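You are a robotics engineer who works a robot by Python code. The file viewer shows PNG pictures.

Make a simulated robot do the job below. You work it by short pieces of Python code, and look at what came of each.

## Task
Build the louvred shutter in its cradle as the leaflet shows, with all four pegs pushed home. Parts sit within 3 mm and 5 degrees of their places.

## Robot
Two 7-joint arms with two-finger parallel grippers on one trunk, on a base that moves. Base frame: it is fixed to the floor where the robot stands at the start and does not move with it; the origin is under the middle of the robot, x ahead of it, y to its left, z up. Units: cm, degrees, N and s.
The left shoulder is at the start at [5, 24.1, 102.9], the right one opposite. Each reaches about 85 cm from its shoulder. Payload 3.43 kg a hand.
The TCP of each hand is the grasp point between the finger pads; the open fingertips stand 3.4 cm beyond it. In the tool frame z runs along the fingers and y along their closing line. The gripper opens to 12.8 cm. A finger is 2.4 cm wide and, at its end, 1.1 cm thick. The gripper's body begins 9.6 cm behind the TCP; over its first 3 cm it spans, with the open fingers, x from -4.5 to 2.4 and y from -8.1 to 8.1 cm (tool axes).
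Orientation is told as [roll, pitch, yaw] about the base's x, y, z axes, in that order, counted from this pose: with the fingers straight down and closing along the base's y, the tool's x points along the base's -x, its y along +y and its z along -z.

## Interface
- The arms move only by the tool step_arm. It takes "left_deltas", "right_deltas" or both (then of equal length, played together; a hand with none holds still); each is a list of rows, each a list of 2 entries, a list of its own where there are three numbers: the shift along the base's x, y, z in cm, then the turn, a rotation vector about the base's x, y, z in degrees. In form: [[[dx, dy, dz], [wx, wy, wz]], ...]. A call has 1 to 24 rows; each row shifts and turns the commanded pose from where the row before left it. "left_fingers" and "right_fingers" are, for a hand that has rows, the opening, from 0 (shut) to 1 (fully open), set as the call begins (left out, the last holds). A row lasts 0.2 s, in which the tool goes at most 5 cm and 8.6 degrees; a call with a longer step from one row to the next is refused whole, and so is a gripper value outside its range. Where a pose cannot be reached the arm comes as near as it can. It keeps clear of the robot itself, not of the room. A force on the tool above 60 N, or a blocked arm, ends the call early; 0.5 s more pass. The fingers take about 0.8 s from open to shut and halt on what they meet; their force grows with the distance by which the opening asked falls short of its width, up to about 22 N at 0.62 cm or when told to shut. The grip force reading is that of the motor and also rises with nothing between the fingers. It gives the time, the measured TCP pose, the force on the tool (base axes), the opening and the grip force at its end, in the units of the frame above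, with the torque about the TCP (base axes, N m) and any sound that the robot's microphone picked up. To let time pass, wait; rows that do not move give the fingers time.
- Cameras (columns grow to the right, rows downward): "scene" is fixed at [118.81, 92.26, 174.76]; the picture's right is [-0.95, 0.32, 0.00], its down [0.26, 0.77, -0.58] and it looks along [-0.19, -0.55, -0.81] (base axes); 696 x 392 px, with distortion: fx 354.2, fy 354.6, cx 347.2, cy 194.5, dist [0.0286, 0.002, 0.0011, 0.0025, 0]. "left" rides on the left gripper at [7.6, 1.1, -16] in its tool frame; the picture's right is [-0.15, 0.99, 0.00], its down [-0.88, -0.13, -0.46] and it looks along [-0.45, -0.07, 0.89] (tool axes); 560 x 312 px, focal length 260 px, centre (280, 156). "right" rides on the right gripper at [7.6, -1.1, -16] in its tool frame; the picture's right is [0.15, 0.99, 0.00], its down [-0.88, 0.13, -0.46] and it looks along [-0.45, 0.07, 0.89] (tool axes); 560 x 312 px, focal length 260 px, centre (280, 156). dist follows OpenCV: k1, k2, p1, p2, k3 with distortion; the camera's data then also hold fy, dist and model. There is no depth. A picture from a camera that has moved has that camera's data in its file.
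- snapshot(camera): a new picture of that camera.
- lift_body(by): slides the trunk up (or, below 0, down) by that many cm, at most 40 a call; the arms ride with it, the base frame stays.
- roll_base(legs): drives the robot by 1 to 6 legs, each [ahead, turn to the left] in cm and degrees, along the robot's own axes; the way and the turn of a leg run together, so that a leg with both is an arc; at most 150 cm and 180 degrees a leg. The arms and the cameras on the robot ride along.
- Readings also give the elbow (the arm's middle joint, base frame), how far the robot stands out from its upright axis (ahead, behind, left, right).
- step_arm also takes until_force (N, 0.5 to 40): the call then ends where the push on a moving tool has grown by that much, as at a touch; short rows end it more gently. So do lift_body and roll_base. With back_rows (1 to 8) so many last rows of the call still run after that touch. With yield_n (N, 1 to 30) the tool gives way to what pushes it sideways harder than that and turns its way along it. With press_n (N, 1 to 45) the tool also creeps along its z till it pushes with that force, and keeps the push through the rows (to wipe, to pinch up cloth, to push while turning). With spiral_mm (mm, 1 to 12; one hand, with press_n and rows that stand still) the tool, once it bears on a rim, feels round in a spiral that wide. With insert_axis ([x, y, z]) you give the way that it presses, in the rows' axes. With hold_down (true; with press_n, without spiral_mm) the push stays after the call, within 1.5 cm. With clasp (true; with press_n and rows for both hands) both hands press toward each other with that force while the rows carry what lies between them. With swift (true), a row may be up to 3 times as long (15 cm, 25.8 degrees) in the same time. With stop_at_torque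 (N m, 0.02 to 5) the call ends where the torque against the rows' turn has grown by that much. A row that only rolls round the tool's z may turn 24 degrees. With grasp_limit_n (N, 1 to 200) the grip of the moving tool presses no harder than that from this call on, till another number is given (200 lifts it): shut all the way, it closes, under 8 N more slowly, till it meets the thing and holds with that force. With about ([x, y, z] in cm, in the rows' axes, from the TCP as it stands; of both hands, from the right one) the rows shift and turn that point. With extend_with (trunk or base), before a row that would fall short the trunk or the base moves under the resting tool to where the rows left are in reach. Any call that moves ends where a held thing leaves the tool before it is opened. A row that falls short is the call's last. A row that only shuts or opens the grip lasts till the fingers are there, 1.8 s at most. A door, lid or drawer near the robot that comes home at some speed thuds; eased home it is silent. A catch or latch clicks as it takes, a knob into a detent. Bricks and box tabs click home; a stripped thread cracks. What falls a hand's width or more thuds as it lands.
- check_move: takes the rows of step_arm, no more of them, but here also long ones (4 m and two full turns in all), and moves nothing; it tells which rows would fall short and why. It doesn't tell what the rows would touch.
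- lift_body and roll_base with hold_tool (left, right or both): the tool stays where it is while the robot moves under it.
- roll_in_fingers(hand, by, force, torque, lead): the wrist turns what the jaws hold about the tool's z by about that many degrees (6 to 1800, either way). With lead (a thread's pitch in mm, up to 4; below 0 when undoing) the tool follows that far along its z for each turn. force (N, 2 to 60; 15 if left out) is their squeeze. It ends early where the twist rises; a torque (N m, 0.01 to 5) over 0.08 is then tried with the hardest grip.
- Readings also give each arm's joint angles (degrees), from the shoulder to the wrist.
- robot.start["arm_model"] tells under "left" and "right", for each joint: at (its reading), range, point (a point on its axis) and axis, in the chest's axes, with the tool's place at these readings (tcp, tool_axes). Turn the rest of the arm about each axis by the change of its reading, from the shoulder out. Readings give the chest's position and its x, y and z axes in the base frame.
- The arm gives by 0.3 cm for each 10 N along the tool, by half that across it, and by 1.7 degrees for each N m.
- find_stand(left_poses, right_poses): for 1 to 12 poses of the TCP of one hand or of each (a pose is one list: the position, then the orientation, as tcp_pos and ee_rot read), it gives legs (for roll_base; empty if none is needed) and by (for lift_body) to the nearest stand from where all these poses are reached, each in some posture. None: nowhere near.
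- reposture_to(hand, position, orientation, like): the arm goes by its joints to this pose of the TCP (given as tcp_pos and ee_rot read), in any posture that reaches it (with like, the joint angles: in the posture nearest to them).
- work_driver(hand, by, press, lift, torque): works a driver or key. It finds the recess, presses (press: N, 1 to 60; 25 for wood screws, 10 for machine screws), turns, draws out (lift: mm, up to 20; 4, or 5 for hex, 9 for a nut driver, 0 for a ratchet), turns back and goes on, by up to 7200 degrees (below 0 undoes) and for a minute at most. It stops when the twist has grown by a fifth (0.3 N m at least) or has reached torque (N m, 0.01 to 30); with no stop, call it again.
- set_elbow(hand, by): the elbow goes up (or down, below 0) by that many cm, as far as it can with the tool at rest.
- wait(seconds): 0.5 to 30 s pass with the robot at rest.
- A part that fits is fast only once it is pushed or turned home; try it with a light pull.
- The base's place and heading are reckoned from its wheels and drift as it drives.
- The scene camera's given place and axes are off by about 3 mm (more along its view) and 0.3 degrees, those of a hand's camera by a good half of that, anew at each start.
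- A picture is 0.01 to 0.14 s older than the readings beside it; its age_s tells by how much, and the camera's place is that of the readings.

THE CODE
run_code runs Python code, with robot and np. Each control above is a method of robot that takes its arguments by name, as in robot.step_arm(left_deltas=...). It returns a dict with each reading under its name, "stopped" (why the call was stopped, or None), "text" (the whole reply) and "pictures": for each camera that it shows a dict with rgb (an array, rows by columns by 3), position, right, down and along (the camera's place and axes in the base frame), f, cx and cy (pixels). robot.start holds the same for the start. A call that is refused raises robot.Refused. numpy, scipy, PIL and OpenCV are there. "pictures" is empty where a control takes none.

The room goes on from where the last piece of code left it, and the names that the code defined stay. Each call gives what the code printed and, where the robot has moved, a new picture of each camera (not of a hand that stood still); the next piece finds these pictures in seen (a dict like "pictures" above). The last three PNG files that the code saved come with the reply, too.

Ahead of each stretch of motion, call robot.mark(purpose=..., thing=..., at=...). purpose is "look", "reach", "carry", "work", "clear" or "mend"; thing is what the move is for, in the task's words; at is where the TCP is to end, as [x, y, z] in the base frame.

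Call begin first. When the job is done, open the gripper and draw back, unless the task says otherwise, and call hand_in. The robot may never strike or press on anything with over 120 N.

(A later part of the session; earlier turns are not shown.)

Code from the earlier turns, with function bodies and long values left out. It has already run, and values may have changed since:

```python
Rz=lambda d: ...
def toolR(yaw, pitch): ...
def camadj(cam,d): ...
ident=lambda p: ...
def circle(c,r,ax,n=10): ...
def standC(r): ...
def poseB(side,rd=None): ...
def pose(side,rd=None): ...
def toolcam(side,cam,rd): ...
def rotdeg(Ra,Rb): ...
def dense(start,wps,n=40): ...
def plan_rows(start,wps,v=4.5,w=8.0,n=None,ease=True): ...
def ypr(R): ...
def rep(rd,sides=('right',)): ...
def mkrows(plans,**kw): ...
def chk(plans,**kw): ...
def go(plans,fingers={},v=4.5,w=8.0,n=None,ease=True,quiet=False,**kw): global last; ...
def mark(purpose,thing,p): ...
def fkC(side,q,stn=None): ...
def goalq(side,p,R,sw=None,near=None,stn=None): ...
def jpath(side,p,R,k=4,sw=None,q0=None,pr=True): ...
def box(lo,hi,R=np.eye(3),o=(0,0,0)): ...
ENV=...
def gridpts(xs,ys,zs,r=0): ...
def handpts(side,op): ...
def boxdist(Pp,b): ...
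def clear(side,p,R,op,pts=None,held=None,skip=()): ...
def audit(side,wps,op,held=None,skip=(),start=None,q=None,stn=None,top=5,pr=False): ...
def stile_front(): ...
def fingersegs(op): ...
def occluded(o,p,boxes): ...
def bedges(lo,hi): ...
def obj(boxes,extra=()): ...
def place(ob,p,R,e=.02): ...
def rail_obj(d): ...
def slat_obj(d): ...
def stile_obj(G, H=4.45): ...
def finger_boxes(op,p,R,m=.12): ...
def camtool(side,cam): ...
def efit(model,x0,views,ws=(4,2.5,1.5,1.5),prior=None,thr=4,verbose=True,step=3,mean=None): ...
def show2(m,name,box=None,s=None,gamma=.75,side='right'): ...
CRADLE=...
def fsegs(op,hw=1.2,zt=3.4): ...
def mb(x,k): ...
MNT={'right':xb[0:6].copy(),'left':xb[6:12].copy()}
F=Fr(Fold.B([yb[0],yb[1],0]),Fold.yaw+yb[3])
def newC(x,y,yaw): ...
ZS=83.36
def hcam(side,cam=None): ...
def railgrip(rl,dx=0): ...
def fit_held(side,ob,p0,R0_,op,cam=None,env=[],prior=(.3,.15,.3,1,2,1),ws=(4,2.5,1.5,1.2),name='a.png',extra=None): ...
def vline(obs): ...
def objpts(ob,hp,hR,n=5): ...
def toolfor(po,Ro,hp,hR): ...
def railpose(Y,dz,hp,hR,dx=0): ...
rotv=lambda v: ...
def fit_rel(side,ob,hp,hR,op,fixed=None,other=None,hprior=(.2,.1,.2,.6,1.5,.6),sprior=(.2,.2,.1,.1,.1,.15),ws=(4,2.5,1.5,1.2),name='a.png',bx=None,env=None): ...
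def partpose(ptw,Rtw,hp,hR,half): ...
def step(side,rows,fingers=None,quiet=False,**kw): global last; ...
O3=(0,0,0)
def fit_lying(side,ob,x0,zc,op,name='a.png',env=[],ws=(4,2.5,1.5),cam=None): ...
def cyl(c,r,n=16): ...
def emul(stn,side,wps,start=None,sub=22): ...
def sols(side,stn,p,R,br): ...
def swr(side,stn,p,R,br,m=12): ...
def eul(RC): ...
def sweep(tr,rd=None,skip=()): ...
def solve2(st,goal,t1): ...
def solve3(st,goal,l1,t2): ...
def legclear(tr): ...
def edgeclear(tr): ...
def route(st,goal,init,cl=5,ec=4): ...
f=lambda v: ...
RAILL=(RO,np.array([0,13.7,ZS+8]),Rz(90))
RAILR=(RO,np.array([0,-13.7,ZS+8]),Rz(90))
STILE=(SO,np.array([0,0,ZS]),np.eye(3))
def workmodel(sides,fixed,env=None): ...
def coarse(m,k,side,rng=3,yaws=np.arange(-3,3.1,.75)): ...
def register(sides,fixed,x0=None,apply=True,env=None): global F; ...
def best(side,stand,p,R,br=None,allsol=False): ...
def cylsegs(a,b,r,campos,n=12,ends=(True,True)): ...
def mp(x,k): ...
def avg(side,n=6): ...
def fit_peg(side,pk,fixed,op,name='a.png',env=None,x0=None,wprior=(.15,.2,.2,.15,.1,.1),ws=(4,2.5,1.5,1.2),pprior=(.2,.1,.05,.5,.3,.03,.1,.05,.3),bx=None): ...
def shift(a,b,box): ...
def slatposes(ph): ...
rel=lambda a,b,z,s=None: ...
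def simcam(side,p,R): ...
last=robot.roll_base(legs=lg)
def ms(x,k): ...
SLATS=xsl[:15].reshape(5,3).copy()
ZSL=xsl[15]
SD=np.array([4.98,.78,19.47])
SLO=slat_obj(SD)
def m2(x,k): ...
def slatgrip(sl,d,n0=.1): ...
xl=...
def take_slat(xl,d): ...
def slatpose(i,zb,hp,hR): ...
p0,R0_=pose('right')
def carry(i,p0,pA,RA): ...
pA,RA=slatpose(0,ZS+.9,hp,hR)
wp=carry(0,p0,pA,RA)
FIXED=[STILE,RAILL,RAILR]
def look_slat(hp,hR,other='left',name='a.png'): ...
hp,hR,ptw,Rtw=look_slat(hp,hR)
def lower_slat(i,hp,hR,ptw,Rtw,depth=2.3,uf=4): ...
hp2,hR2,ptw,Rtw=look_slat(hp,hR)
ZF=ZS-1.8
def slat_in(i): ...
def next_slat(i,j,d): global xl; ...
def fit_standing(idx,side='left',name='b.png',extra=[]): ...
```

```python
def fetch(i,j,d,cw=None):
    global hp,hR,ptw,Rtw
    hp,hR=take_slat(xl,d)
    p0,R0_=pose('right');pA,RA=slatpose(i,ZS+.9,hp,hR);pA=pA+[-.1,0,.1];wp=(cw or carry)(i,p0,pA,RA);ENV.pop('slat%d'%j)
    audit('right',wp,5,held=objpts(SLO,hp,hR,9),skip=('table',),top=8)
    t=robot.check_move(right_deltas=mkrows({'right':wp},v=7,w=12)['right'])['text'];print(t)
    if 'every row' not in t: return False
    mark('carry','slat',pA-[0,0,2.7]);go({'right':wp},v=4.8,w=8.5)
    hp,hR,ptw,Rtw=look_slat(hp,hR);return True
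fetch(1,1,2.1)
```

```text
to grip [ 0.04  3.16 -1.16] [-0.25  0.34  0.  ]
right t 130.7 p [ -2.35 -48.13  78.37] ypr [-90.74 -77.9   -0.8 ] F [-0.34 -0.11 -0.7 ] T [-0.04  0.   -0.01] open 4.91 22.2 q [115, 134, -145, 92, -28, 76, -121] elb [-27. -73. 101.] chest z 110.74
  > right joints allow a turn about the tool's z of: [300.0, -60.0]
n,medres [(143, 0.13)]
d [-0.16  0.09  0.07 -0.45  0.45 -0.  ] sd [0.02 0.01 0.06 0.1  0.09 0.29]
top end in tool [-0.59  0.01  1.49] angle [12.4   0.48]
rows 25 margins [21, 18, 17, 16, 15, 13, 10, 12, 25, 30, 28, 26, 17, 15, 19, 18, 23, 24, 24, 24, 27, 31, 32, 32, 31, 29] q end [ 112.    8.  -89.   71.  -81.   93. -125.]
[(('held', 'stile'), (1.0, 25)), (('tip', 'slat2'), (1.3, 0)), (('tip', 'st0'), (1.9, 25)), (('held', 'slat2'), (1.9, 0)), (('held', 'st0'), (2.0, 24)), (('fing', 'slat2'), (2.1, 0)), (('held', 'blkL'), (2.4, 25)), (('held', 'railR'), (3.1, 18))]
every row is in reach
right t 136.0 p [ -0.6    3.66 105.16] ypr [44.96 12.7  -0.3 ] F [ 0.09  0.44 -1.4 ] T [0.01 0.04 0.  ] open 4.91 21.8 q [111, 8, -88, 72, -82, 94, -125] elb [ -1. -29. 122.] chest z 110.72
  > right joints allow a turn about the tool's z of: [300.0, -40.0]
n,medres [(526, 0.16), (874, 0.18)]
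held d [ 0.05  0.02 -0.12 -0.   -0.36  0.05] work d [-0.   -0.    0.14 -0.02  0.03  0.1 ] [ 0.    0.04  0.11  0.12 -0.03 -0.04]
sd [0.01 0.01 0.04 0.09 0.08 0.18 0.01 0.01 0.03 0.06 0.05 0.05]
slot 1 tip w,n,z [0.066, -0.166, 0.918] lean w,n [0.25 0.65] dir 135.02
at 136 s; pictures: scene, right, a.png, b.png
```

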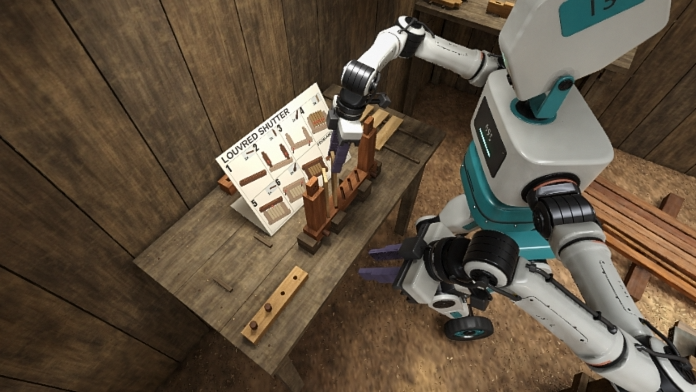

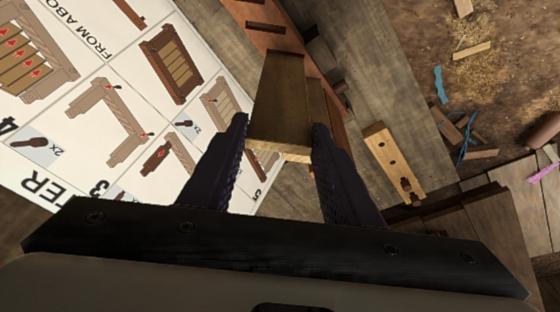

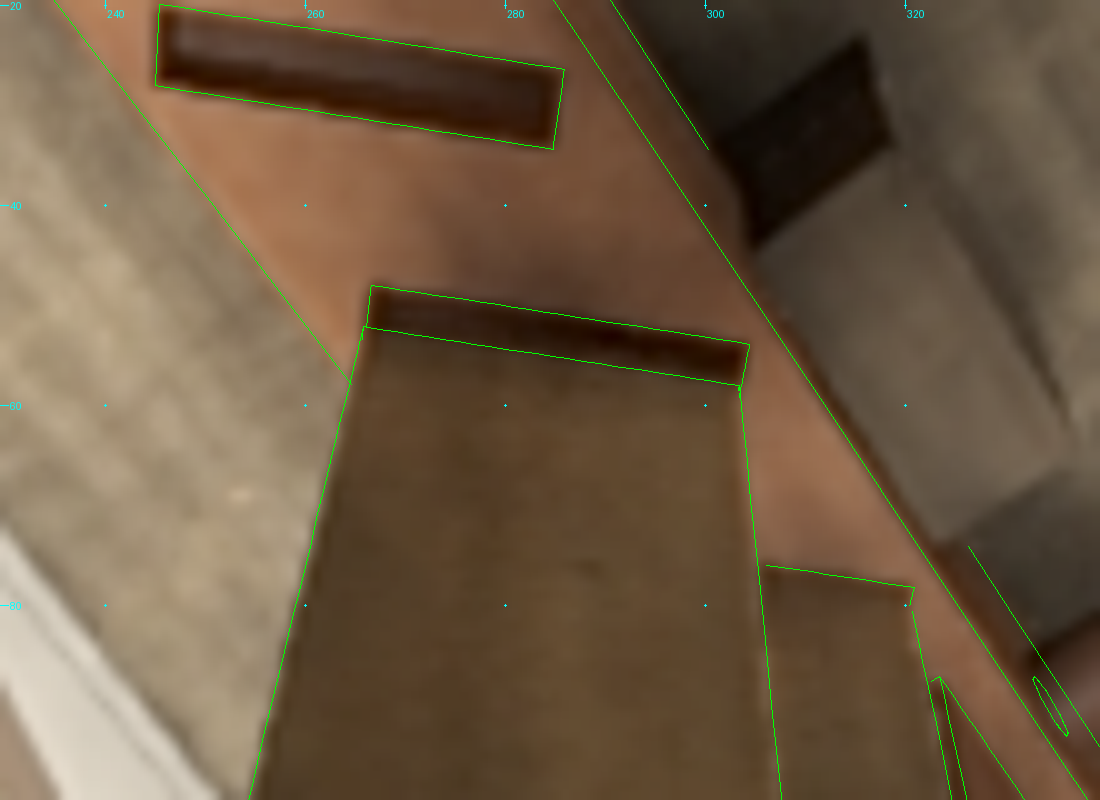

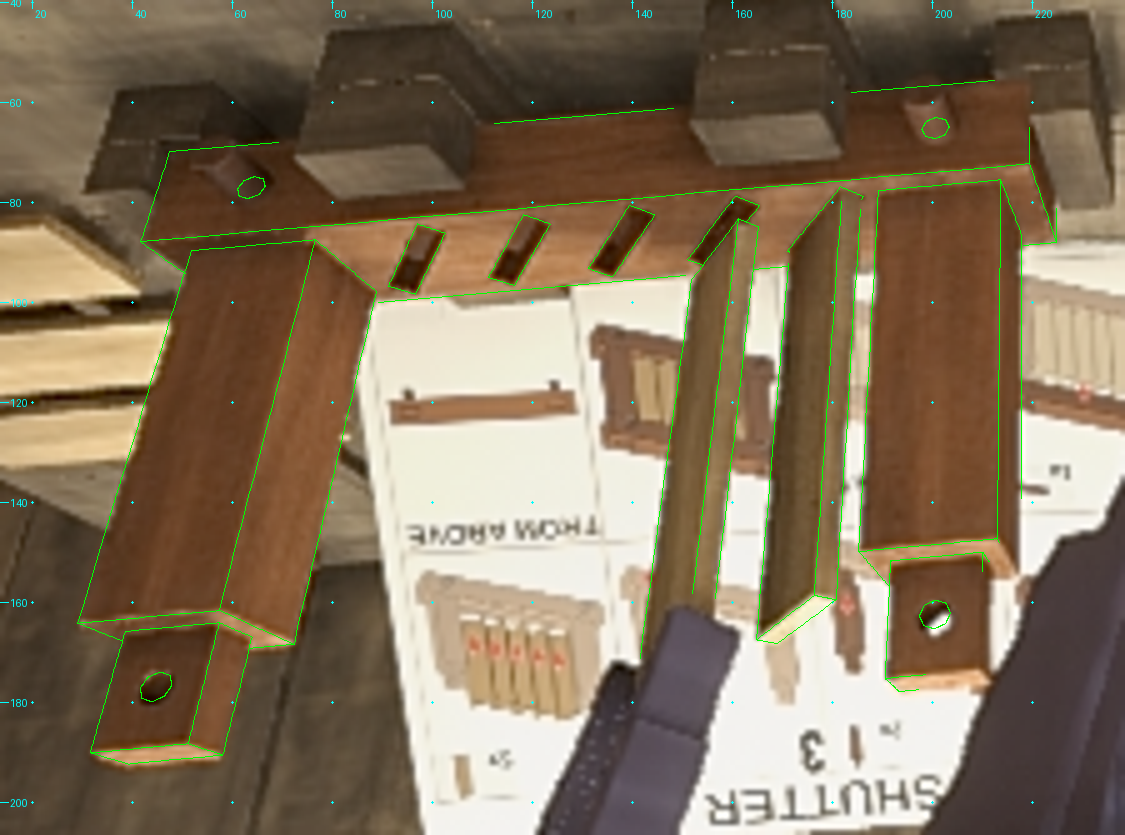

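```python
lower_slat(1,hp,hR,ptw,Rtw)
hp2,hR2,ptw,Rtw=look_slat(hp,hR)
```

```text
corr [-0.06  0.16 -0.56] [-0.63  0.28 -0.02]
STOPPED: stopped in row 7 (right hand): the force on the tool changed by as much as was asked; the commanded pose now lies on the row's line, as far along as the tool got
right t 138.1 p [ -0.75   3.69 102.45] ypr [45.06 12.   -0.6 ] F [ 0.05 -0.42  0.2 ] T [0.04 0.02 0.  ] open 4.91 21.9 q [109, 8, -90, 73, -84, 92, -124] elb [ -0. -29. 120.] chest z 110.72
  > right joints allow a turn about the tool's z of: [300.0, -40.0]
  > stopped in row 7 (right hand): the force on the tool changed by as much as was asked; the commanded pose now lies on the row's line, as far along as the tool got
n,medres [(551, 0.22), (836, 0.19)]
held d [-0.   -0.01 -0.05  0.   -0.15  0.1 ] work d [-0.05  0.04  0.09 -0.    0.05  0.06] [ 0.05  0.01  0.09  0.14 -0.04 -0.  ]
sd [0.01 0.01 0.05 0.1  0.15 0.2  0.01 0.01 0.03 0.06 0.05 0.04]
slot 1 tip w,n,z [0.053, -0.047, -1.731] lean w,n [-0.11  0.12] dir 134.88
at 138 s; pictures: scene, right, a.png, b.png
```

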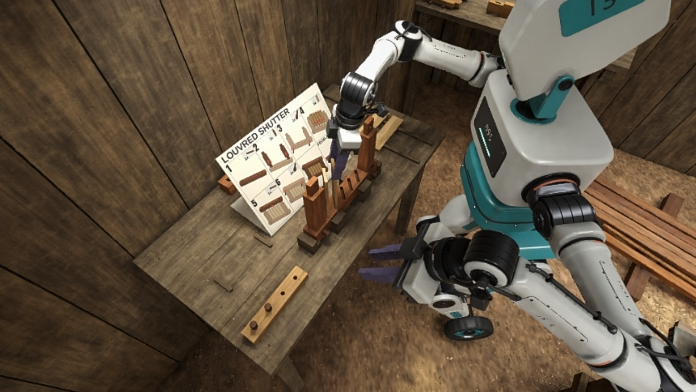

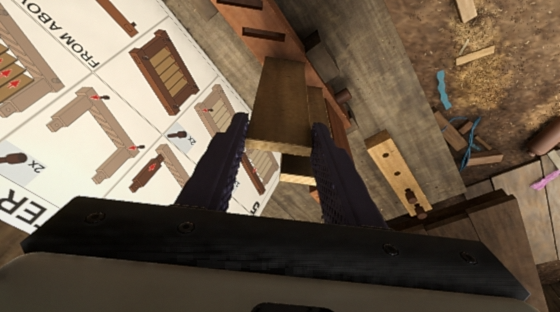

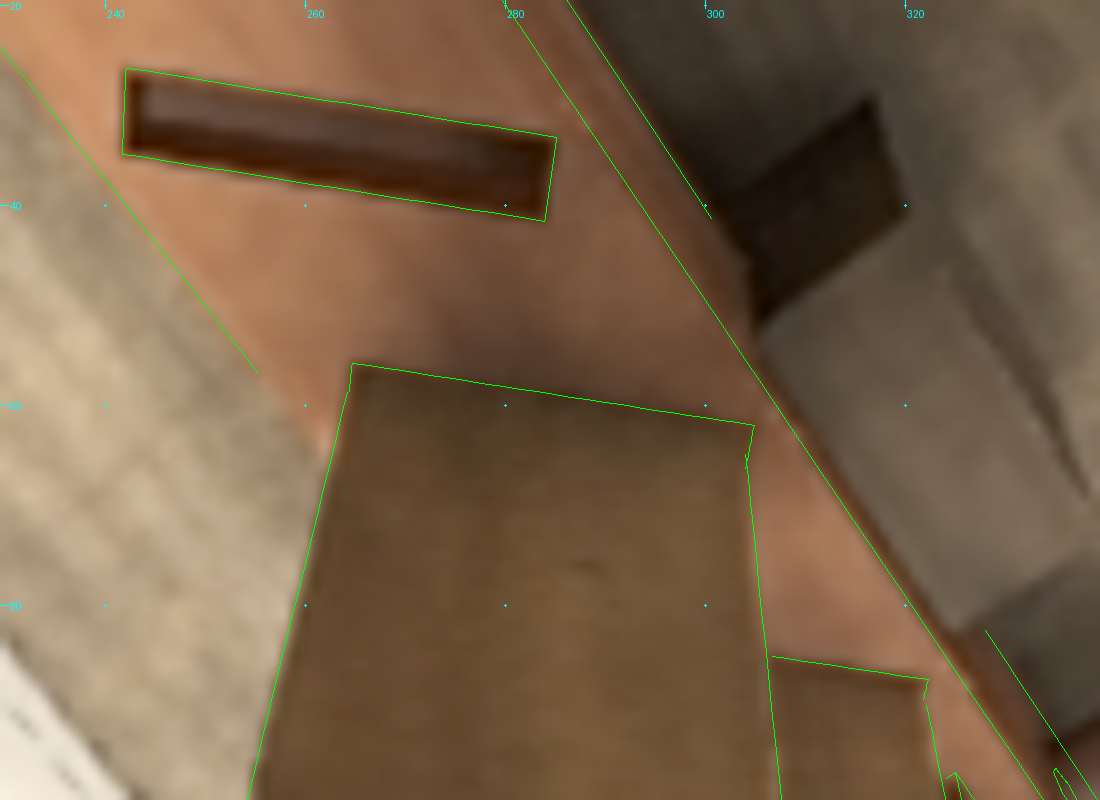

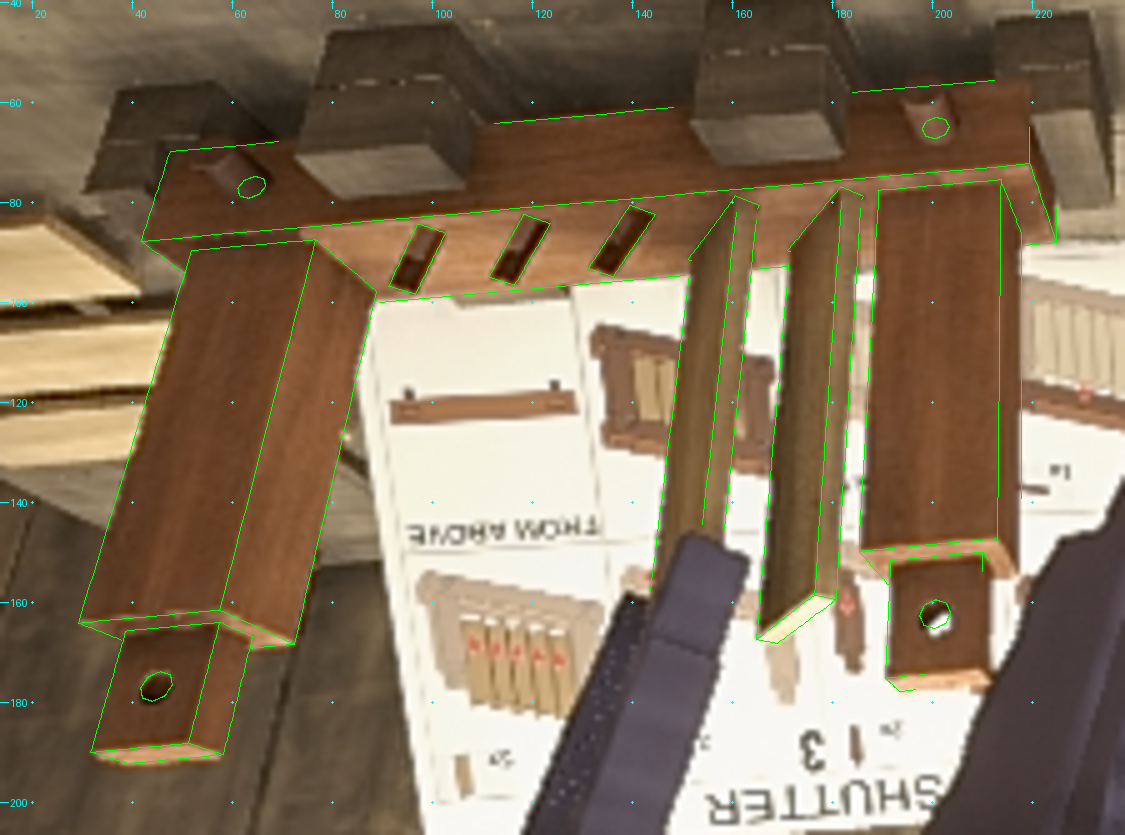

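```python
def centre(i,hp,hR,ptw,Rtw,thr=.04):
    R=Rtw@hR;ax=R[:,2]*np.sign(R[2,2]);e=(ptw+Rtw@hp-ax*SD[2]/2)-[0,8.4-4.2*i,0];e[2]=0
    if np.abs(Rz(45)@e).max()>thr: step('right',[(-.75*e+[0,0,.02],O3)],quiet=True);print('nudged',-.75*e)
centre(1,hp2,hR2,ptw,Rtw)
if next_slat(1,2,2.1):
    fit_standing([0,1],name=None)
    fetch(2,2,2.1)
```

```text
nudged [-0.05  0.   -0.  ]
rows 24 margins [30, 28, 30, 30, 30, 28, 24, 25, 26, 21, 23, 22, 29, 31, 38, 40, 40, 40, 41, 41, 41, 40, 30, 22, 23] q end [ -48.   51.   35.   76.  -33.   87. -114.]
[(('tip', 'st1'), (0.4, 0)), (('tip', 'slat3'), (0.8, 23)), (('tip', 'slat2'), (1.2, 23)), (('tip', 'table'), (1.6, 24))]
23 every row is in reach
right t 144.5 p [  5.14 -51.01  79.39] ypr [-89.94 -77.9   -0.9 ] F [ 0.33 -0.39  0.8 ] T [-0.01 -0.02 -0.01] open 5.7 0.1 q [85, 98, -148, 75, 18, 82, -149] elb [-11. -71. 110.] chest z 110.96
  > right joints allow a turn about the tool's z of: [320.0, -20.0]
n,medres [(142, 0.2)]
lying [  4.63 -36.86   0.98  77.6 ]
n,medres [(878, 0.17)]
work [-0.05  0.02  0.23  0.09  0.04 -0.09]
slat 0 foot w,-n [-0.    0.01] tilt 0.07 dz -0.02 top off (-n) -0.02
slat 1 foot w,-n [-0.    0.01] tilt 0.05 dz 0.0 top off (-n) -0.01
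to grip [-0.12  3.2  -1.04] [ 0.11 -0.22 -0.02]
right t 146.5 p [  4.85 -47.73  78.32] ypr [-88.14 -78.2    1.  ] F [0.28 0.04 0.5 ] T [ 0.    0.   -0.05] open 4.91 22.6 q [82, 95, -147, 79, 21, 78, -152] elb [ -9. -70. 110.] chest z 110.96
  > right joints allow a turn about the tool's z of: [320.0, -20.0]
n,medres [(153, 0.13)]
d [ 0.03  0.01  0.13  0.14  0.43 -0.03] sd [0.02 0.01 0.06 0.1  0.09 0.28]
top end in tool [-0.64  0.02  1.47] angle [12.16 -0.09]
rows 24 margins [25, 26, 37, 20, 18, 18, 34, 31, 29, 28, 27, 25, 17, 17, 19, 19, 24, 24, 24, 25, 28, 32, 34, 34, 35] q end [ 113.   16.  -90.   83.  -79.   92. -122.]
[(('tip', 'slat3'), (0.7, 0)), (('held', 'stile'), (1.0, 24)), (('fing', 'slat3'), (1.3, 0)), (('held', 'slat3'), (1.8, 0)), (('tip', 'st1'), (2.0, 24)), (('held', 'st1'), (2.0, 23)), (('held', 'railR'), (3.4, 18)), (('held', 'blkL'), (3.8, 24))]
every row is in reach
right t 151.6 p [ -0.74  -0.76 105.21] ypr [45.06 12.2  -0.2 ] F [0.96 0.26 0.  ] T [-0.01  0.01  0.01] open 4.91 21.5 q [111, 16, -87, 83, -82, 95, -122] elb [  1. -33. 122.] chest z 111.01
  > right joints allow a turn about the tool's z of: [300.0, -50.0]
n,medres [(609, 0.17), (973, 0.18)]
held d [ 0.06  0.01 -0.11 -0.03 -0.33 -0.02] work d [-0.08  0.11  0.2  -0.08  0.08  0.1 ] [ 0.15  0.07  0.02  0.17 -0.05 -0.08]
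sd [0.01 0.01 0.03 0.09 0.08 0.19 0.01 0.01 0.02 0.04 0.04 0.03]
slot 2 tip w,n,z [0.202, 0.006, 1.079] lean w,n [-0.22  0.47] dir 134.84
at 152 s; pictures: scene, right, c.png, a.png, b.png
```

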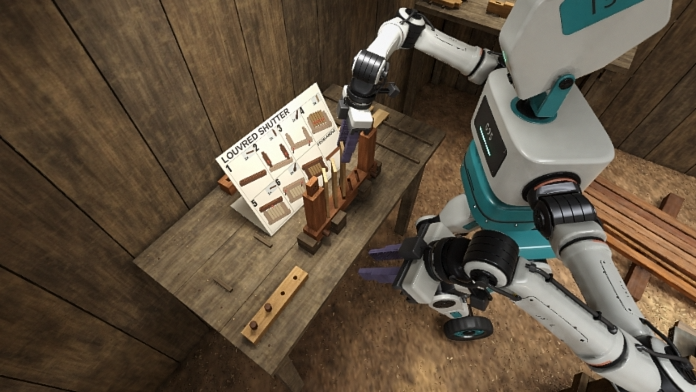

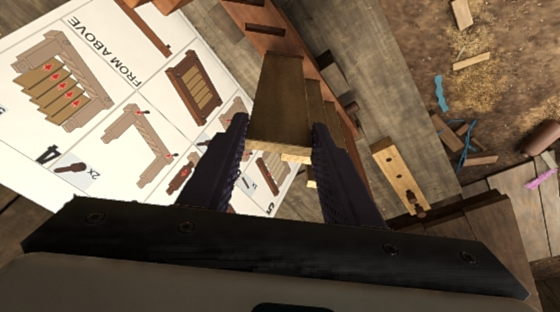

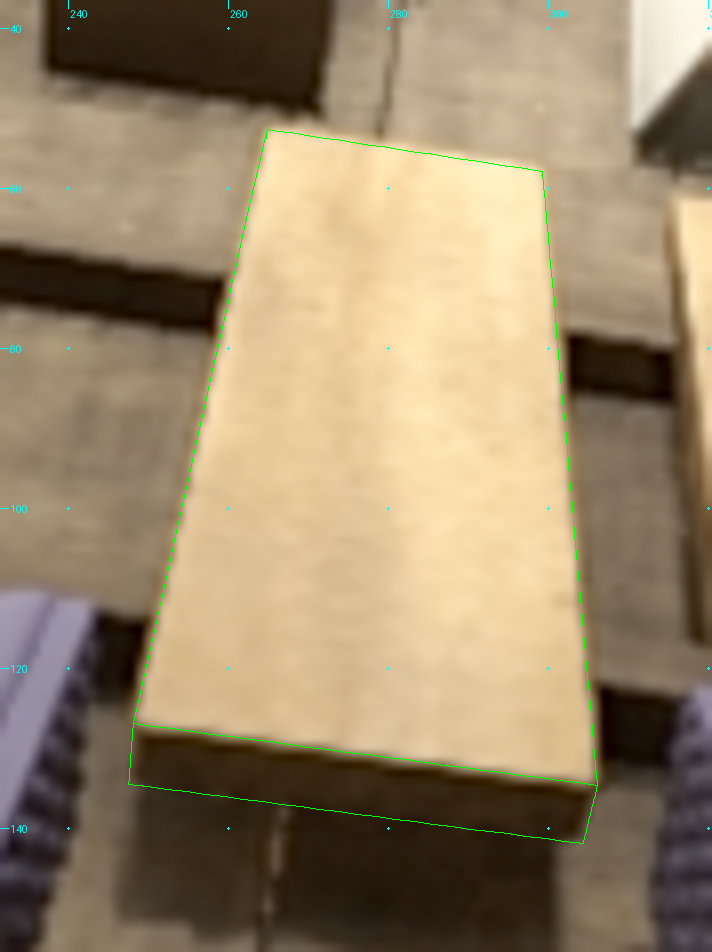

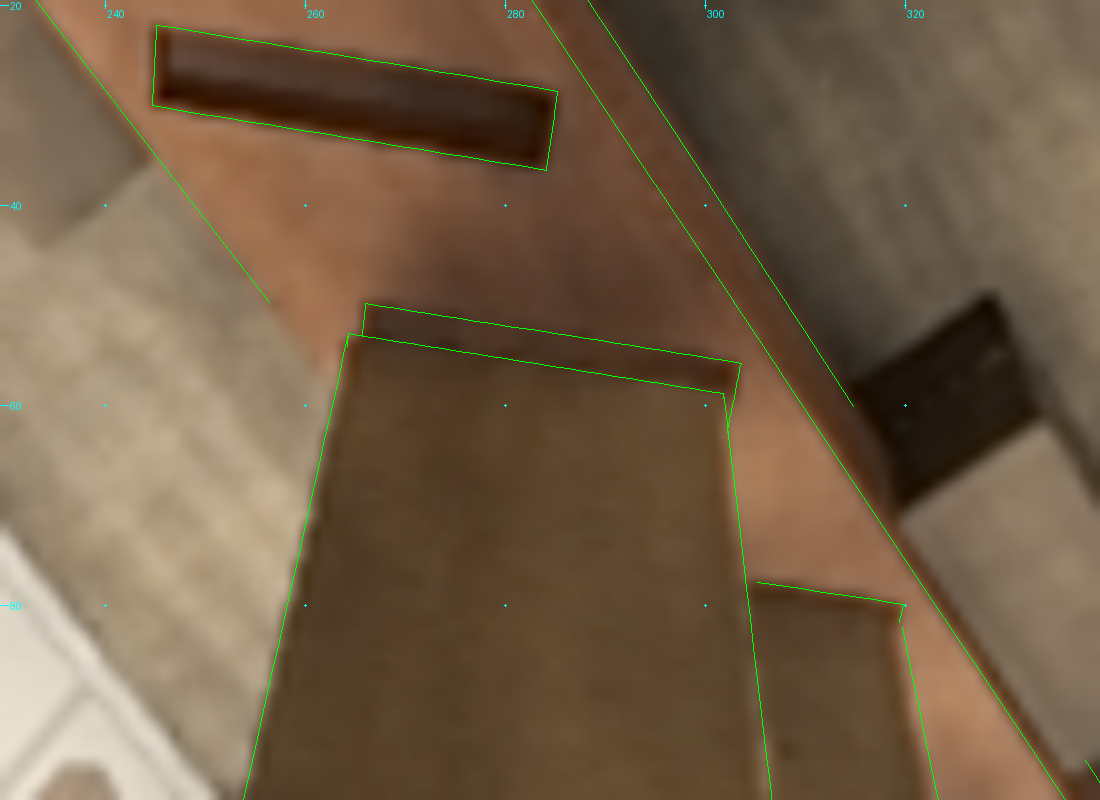

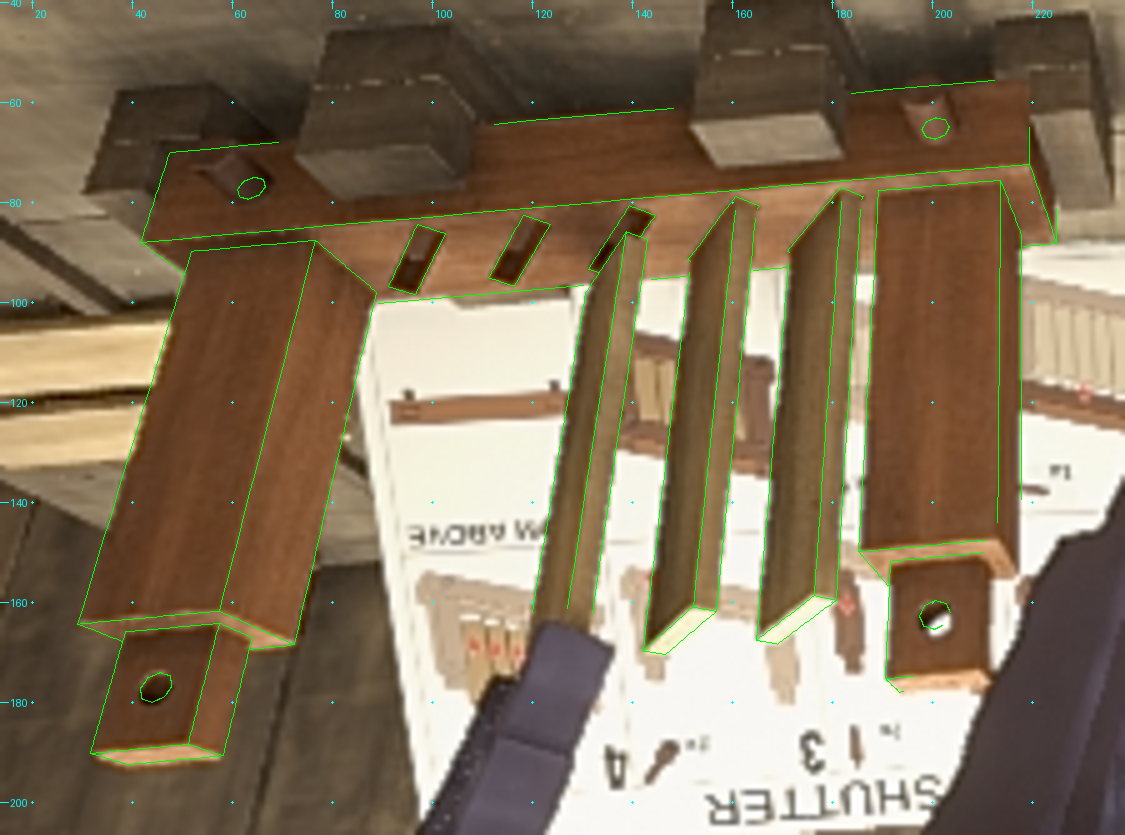

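```python
lower_slat(2,hp,hR,ptw,Rtw)
hp2,hR2,ptw,Rtw=look_slat(hp,hR)
```

```text
corr [ 0.04  0.21 -0.72] [-0.18  0.48  0.16]
STOPPED: stopped in row 7 (right hand): the force on the tool changed by as much as was asked; the commanded pose now lies on the row's line, as far along as the tool got
right t 153.8 p [ -0.59  -0.48 102.39] ypr [45.26 11.9   0.1 ] F [0.67 0.37 1.7 ] T [ 0.05 -0.02  0.02] open 4.91 22.0 q [108, 17, -88, 85, -83, 92, -121] elb [  2. -33. 121.] chest z 111.01
  > right joints allow a turn about the tool's z of: [320.0, -50.0]
  > stopped in row 7 (right hand): the force on the tool changed by as much as was asked; the commanded pose now lies on the row's line, as far along as the tool got
n,medres [(665, 0.19), (954, 0.19)]
held d [ 0.01 -0.   -0.01  0.01  0.01 -0.08] work d [-0.04  0.02  0.12 -0.05  0.07  0.11] [ 0.04 -0.    0.08  0.14 -0.04 -0.08]
sd [0.01 0.01 0.04 0.11 0.15 0.21 0.01 0.01 0.02 0.04 0.03 0.03]
slot 2 tip w,n,z [0.069, -0.041, -1.762] lean w,n [-0.14 -0.01] dir 134.85
at 154 s; pictures: scene, right, a.png, b.png
```

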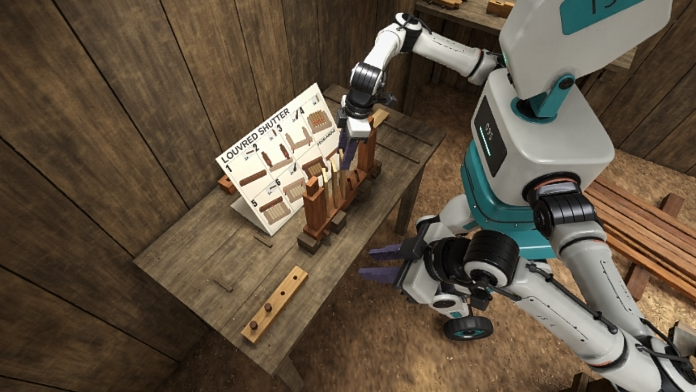

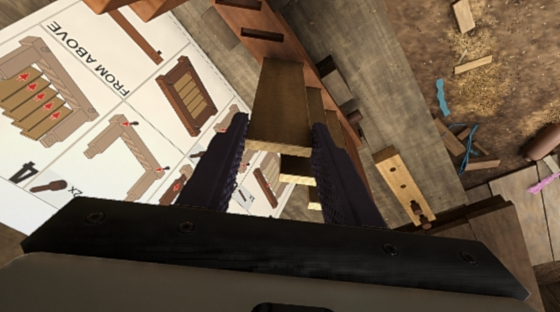

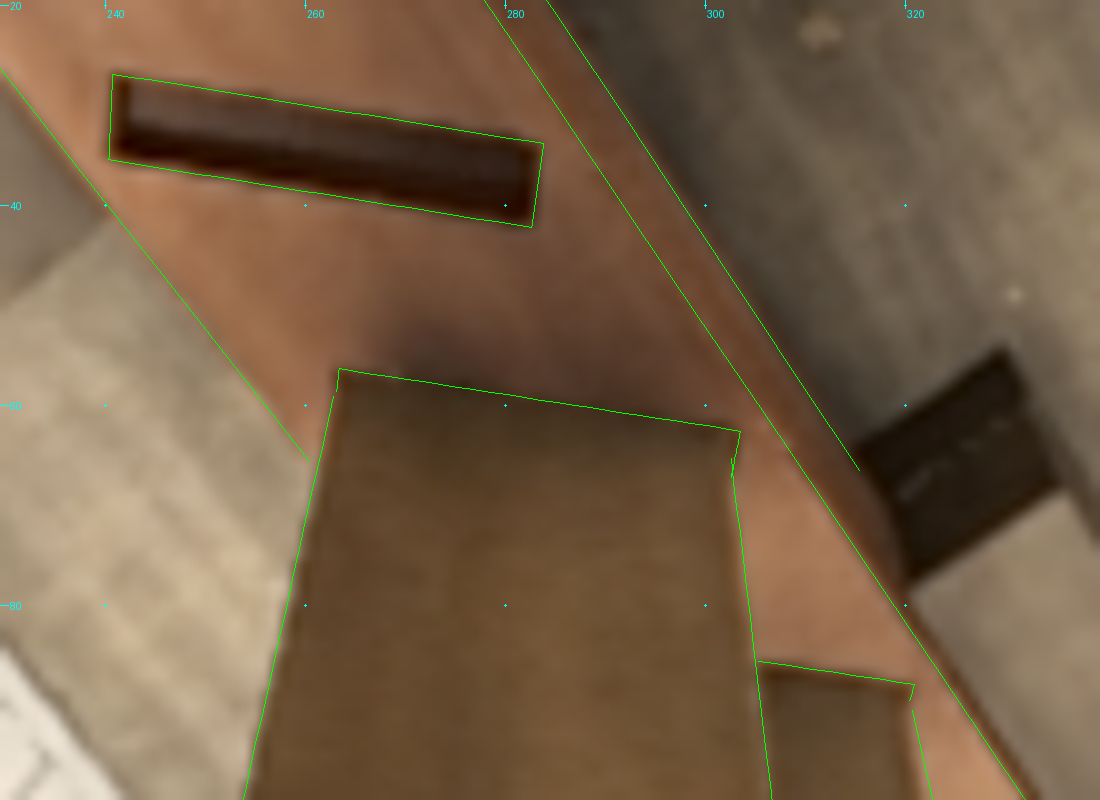

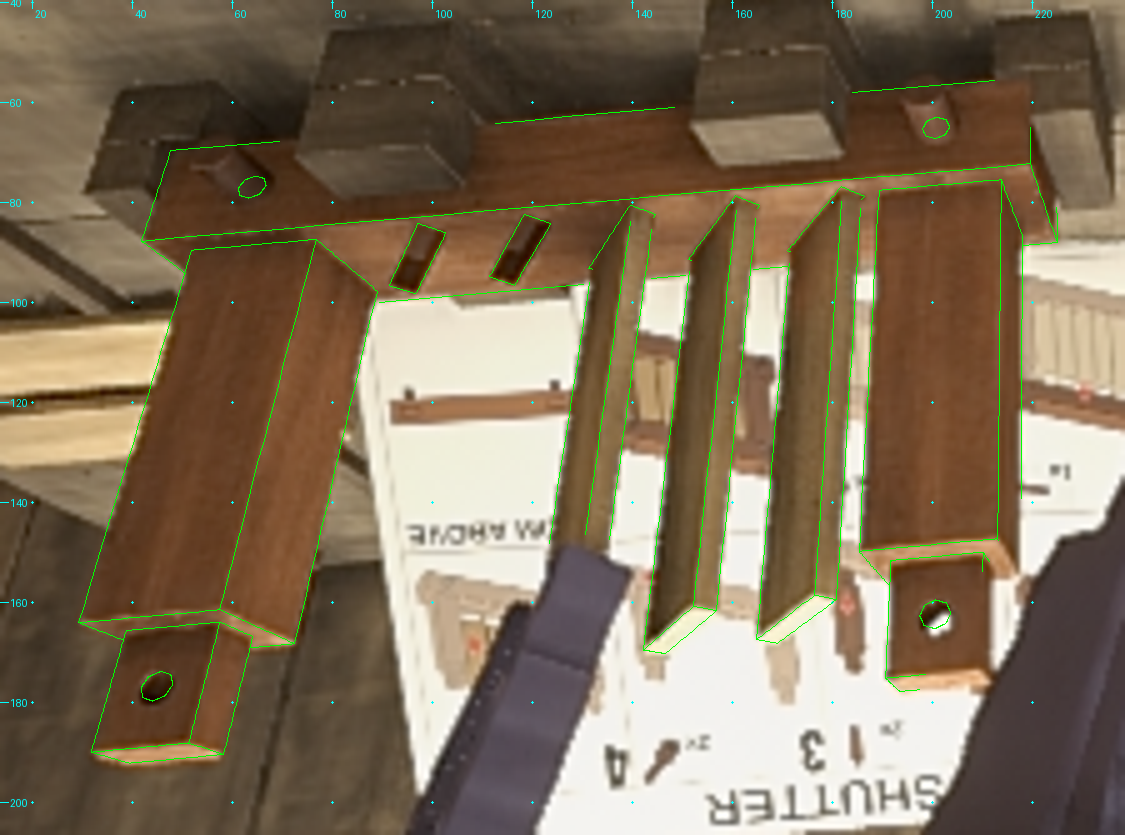

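```python
_audit=audit
def audit(side,wps,op,held=None,skip=(),start=None,q=None,stn=None,top=5,pr=False):
    stn=stn or standC(last);rows,Pn,Rn=plan_rows(start or pose(side),wps,v=2,w=4);q=np.array(q if q is not None else last[side+'_joint angles']);worst={};ms=[]
    for i,(p,R) in enumerate(zip(Pn,Rn)):
        pts=None
        if i%2==0 or i==len(Pn)-1:
            sol=best(side,stn,p,R,1,True)
            if sol:
                s=min(sol,key=lambda s:np.linalg.norm(s[1]-q)+3*max(0,15-s[3]));q=s[1];pts=fkC(side,q,stn)[2];ms.append(round(max(x[3] for x in sol)))
            else: ms.append(-1)
            if pr: print(i,p,ypr(R).round(0),q.round(0),None if pts is None else pts[3].round(0))
        for k,d in clear(side,p,R,op,pts,held,skip).items():
            if d<worst.get(k,(99,))[0]: worst[k]=(round(float(d),1),i)
    W=sorted(worst.items(),key=lambda kv:kv[1][0]);print('steps',len(rows),'margins',ms,'q end',q.round(0));print(W[:top])
    audit.min=W[0][1][0];audit.marg=min(ms);return q
def next_slat(i,j,d):
    global xl
    p0,R0_=pose('right');pg,Rg=slatgrip(SLATS[j],d);pre=pg+Rz(SLATS[j,2])@[0,-d-1,1.1]
    ENV['st%d'%i]=box((-2.49,-.39,0),(2.49,.39,19.5),Rz(-45),(0,8.4-4.2*i,ZF))
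    wp=[(p0+[0,0,d+1.3],R0_),((8,min(p0[1]-8,-10),107),toolR(28,6)),((max(9,pre[0]*.7),-28,99),toolR(-15,-6)),((pre[0]*.7+4,-46,87.5),toolR(-64,-42)),(pre,Rg)]
    audit('right',wp,5.75,top=6)
    t=robot.check_move(right_deltas=mkrows({'right':wp+[(pg,Rg)]},v=6,w=10)['right'])['text'];print(t)
    if 'every row' not in t or audit.min<.25: return False
    FIXED.append(slat_in(i))
    mark('clear','slat',wp[0][0]);step('right',[(O3,O3)],fingers=.45,quiet=True)
    mark('reach','next slat',pg);go({'right':wp},v=4.8,w=8.5)
    avg('right',3);xl=fit_lying('right',SLO,SLATS[j],ZSL,5.75,name='c.png');return True
centre(2,hp2,hR2,ptw,Rtw)
if next_slat(2,3,2.1): fit_standing([0,1,2],name=None)
```

```text
nudged [-0.06  0.01 -0.  ]
steps 47 margins [37, 34, 32, 30, 29, 27, 23, 25, 25, 21, 24, 21, 26, 30, 37, 37, 39, 41, 40, 41, 39, 36, 27, 28, 29] q end [ -35.   84.  -21.   61.   16.   86. -140.]
[(('tip', 'st2'), (0.6, 0)), (('tip', 'slat3'), (1.1, 45)), (('tip', 'st1'), (1.4, 1)), (('tip', 'slat4'), (1.5, 44)), (('tip', 'table'), (1.6, 47)), (('fing', 'st2'), (2.0, 0))]
every row is in reach
right t 160.1 p [ 11.48 -51.45  79.56] ypr [-90.24 -78.2    0.8 ] F [ 0.23  0.46 -0.2 ] T [-0.01 -0.02  0.  ] open 5.71 0.0 q [70, 87, -139, 61, 30, 89, -148] elb [ -6. -68. 108.] chest z 110.8
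  > right joints allow a turn about the tool's z of: [320.0, -20.0]
n,medres [(143, 0.17)]
lying [ 11.74 -37.14  -1.08  77.63]
n,medres [(994, 0.18)]
work [-0.04  0.04  0.23  0.09  0.04 -0.08]
slat 0 foot w,-n [-0.  0.] tilt 0.05 dz -0.02 top off (-n) -0.01
slat 1 foot w,-n [-0.01  0.01] tilt 0.08 dz 0.01 top off (-n) -0.01
slat 2 foot w,-n [-0.    0.01] tilt 0.06 dz 0.06 top off (-n) -0.01
at 160 s; pictures: scene, right, c.png
```

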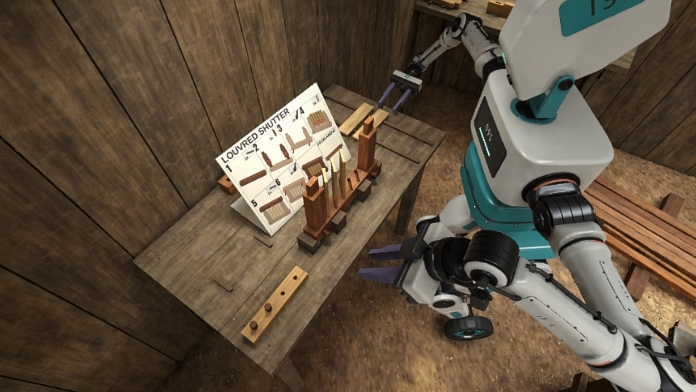

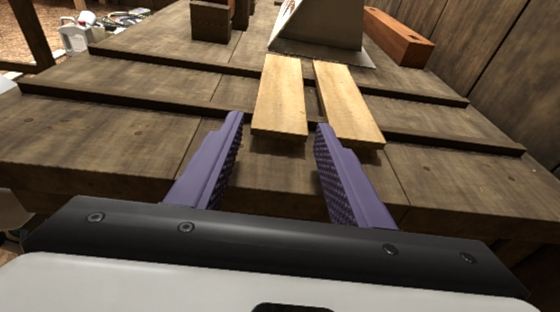

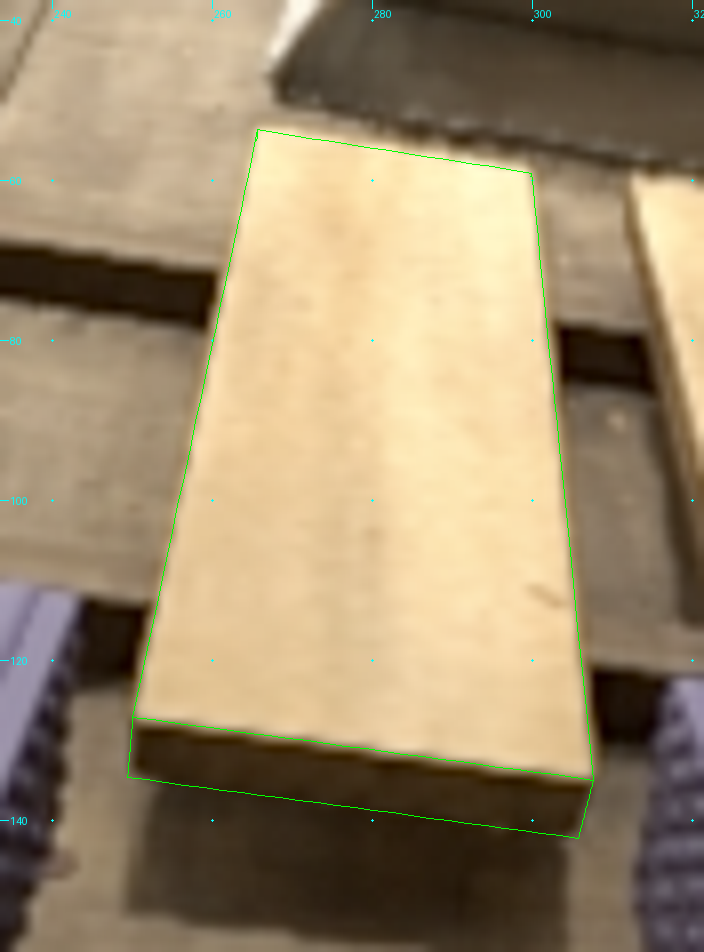

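```python
def fetch(i,j,d,cw=None,grip=True):
    global hp,hR,ptw,Rtw
    if grip: hp,hR=take_slat(xl,d)
    p0,R0_=pose('right');pA,RA=slatpose(i,ZS+.9,hp,hR);pA=pA+[-.1,0,.1];wp=(cw or carry)(i,p0,pA,RA);ENV.pop('slat%d'%j,None)
    audit('right',wp,5,held=objpts(SLO,hp,hR,12),skip=('table',),top=8)
    t=robot.check_move(right_deltas=mkrows({'right':wp},v=6,w=10)['right'])['text'];print(t)
    if 'every row' not in t or audit.min<.3: return False
    mark('carry','slat',pA-[0,0,2.7]);go({'right':wp},v=4.8,w=8.5)
    hp,hR,ptw,Rtw=look_slat(hp,hR);return True
def carry2(i,p0,pA,RA):
    return [(p0+[-.3,-.5,5],toolR(-88,-73)),((10,-44.5,96),toolR(-62,-38)),((8.5,-28,104.5),toolR(-8,-3)),((7.5,-13,107),toolR(36,9)),(pA+[2.8,-2.2,1.2],RA),(pA,RA)]
fetch(3,3,2.1,carry2)
```

```text
to grip [ 0.17  3.32 -1.09] [-0.19  0.08  0.04]
right t 161.9 p [ 11.78 -48.16  78.58] ypr [-91.64 -78.    -0.6 ] F [0.06 0.08 0.4 ] T [-0.01 -0.04  0.01] open 4.94 21.6 q [70, 86, -138, 66, 30, 84, -148] elb [ -5. -67. 108.] chest z 110.8
  > right joints allow a turn about the tool's z of: [320.0, -20.0]
n,medres [(156, 0.14)]
d [-0.02 -0.05  0.11  0.41  0.5  -0.23] sd [0.02 0.01 0.06 0.1  0.09 0.29]
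top end in tool [-0.69  0.03  1.47] angle [12.39 -0.49]
steps 48 margins [32, 31, 39, 40, 40, 37, 35, 34, 28, 26, 25, 24, 16, 14, 19, 18, 20, 24, 24, 25, 26, 28, 31, 35, 37] q end [ 115.   24.  -90.   93.  -77.   92. -120.]
[(('tip', 'slat4'), (0.9, 0)), (('held', 'stile'), (1.0, 48)), (('held', 'slat4'), (1.8, 0)), (('tip', 'st2'), (2.0, 48)), (('held', 'st2'), (2.0, 46)), (('fing', 'slat4'), (2.2, 0)), (('held', 'blkR'), (2.4, 48)), (('tip', 'tenR'), (3.3, 46))]
every row is in reach
right t 167.0 p [ -0.88  -4.81 105.08] ypr [44.46 12.6   0.7 ] F [ 0.63  0.65 -1.2 ] T [ 0.01 -0.02  0.02] open 4.94 22.1 q [112, 24, -86, 94, -80, 95, -119] elb [  3. -37. 122.] chest z 110.55
  > right joints allow a turn about the tool's z of: [320.0, -50.0]
n,medres [(739, 0.18), (1096, 0.19)]
held d [ 0.08  0.03 -0.16  0.   -0.35  0.24] work d [-0.21  0.03  0.19 -0.1   0.14  0.21] [ 0.06 -0.03 -0.11  0.19 -0.01 -0.18]
sd [0.01 0.01 0.03 0.1  0.08 0.18 0.01 0.01 0.02 0.04 0.04 0.03]
slot 3 tip w,n,z [-0.21, -0.024, 0.88] lean w,n [0.22 0.68] dir 134.59
at 167 s; pictures: scene, right, a.png, b.png
```

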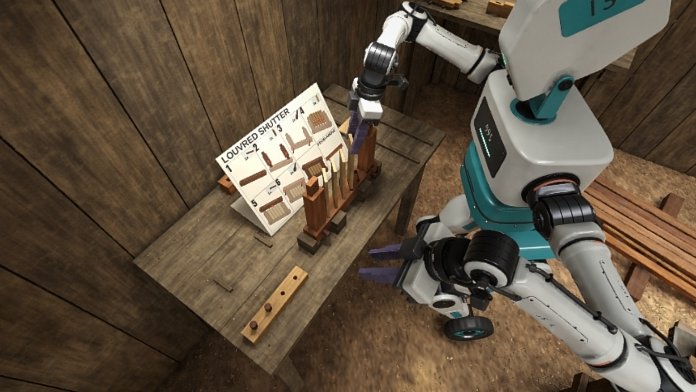

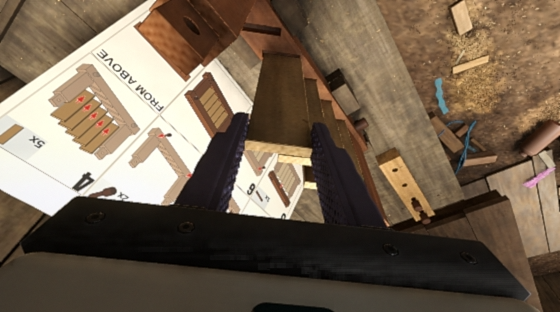

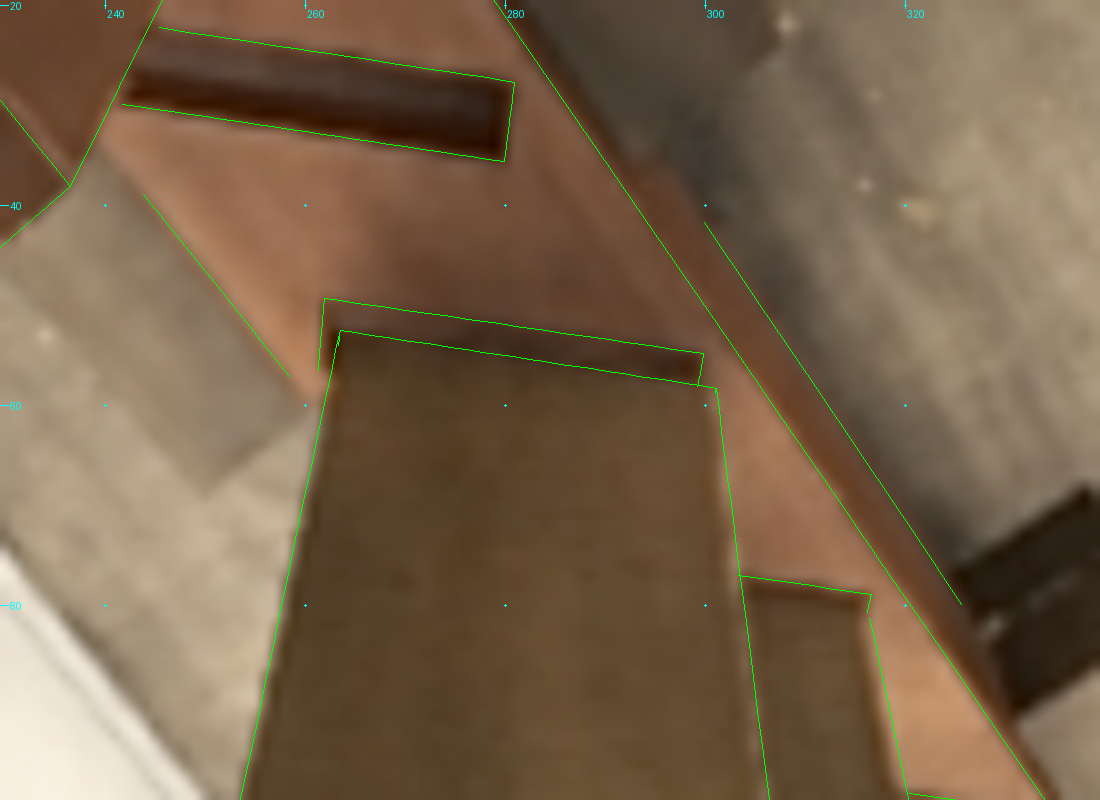

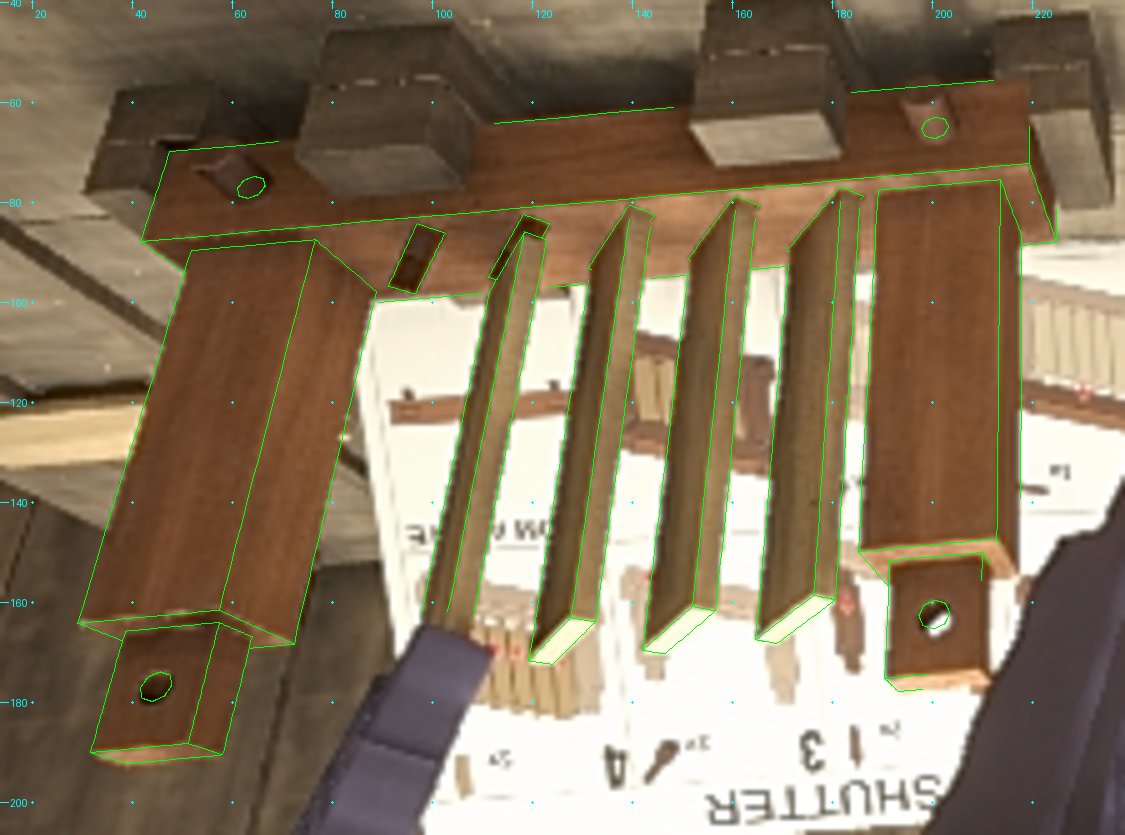

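```python
lower_slat(3,hp,hR,ptw+[.03,0,0],Rtw)
hp2,hR2,ptw,Rtw=look_slat(hp,hR)
```

```text
corr [ 0.22  0.06 -0.52] [-0.64  0.32  0.42]
STOPPED: stopped in row 7 (right hand): the force on the tool changed by as much as was asked; the commanded pose now lies on the row's line, as far along as the tool got
right t 169.0 p [ -0.69  -4.74 102.43] ypr [45.16 12.    0.3 ] F [0. 0. 1.] T [ 0.03 -0.02  0.  ] open 4.94 21.6 q [109, 25, -87, 95, -82, 93, -118] elb [  3. -37. 120.] chest z 110.54
  > right joints allow a turn about the tool's z of: [320.0, -50.0]
  > stopped in row 7 (right hand): the force on the tool changed by as much as was asked; the commanded pose now lies on the row's line, as far along as the tool got
n,medres [(784, 0.21), (1066, 0.19)]
held d [-0.01 -0.   -0.01  0.01 -0.07  0.13] work d [-0.04  0.06  0.01 -0.15  0.07  0.28] [ 0.04 -0.18  0.09  0.16  0.03 -0.21]
sd [0.01 0.01 0.04 0.1  0.14 0.19 0.01 0.01 0.01 0.03 0.03 0.03]
slot 3 tip w,n,z [-0.004, 0.006, -1.758] lean w,n [-0.09  0.17] dir 134.93
at 169 s; pictures: scene, right, a.png, b.png
```

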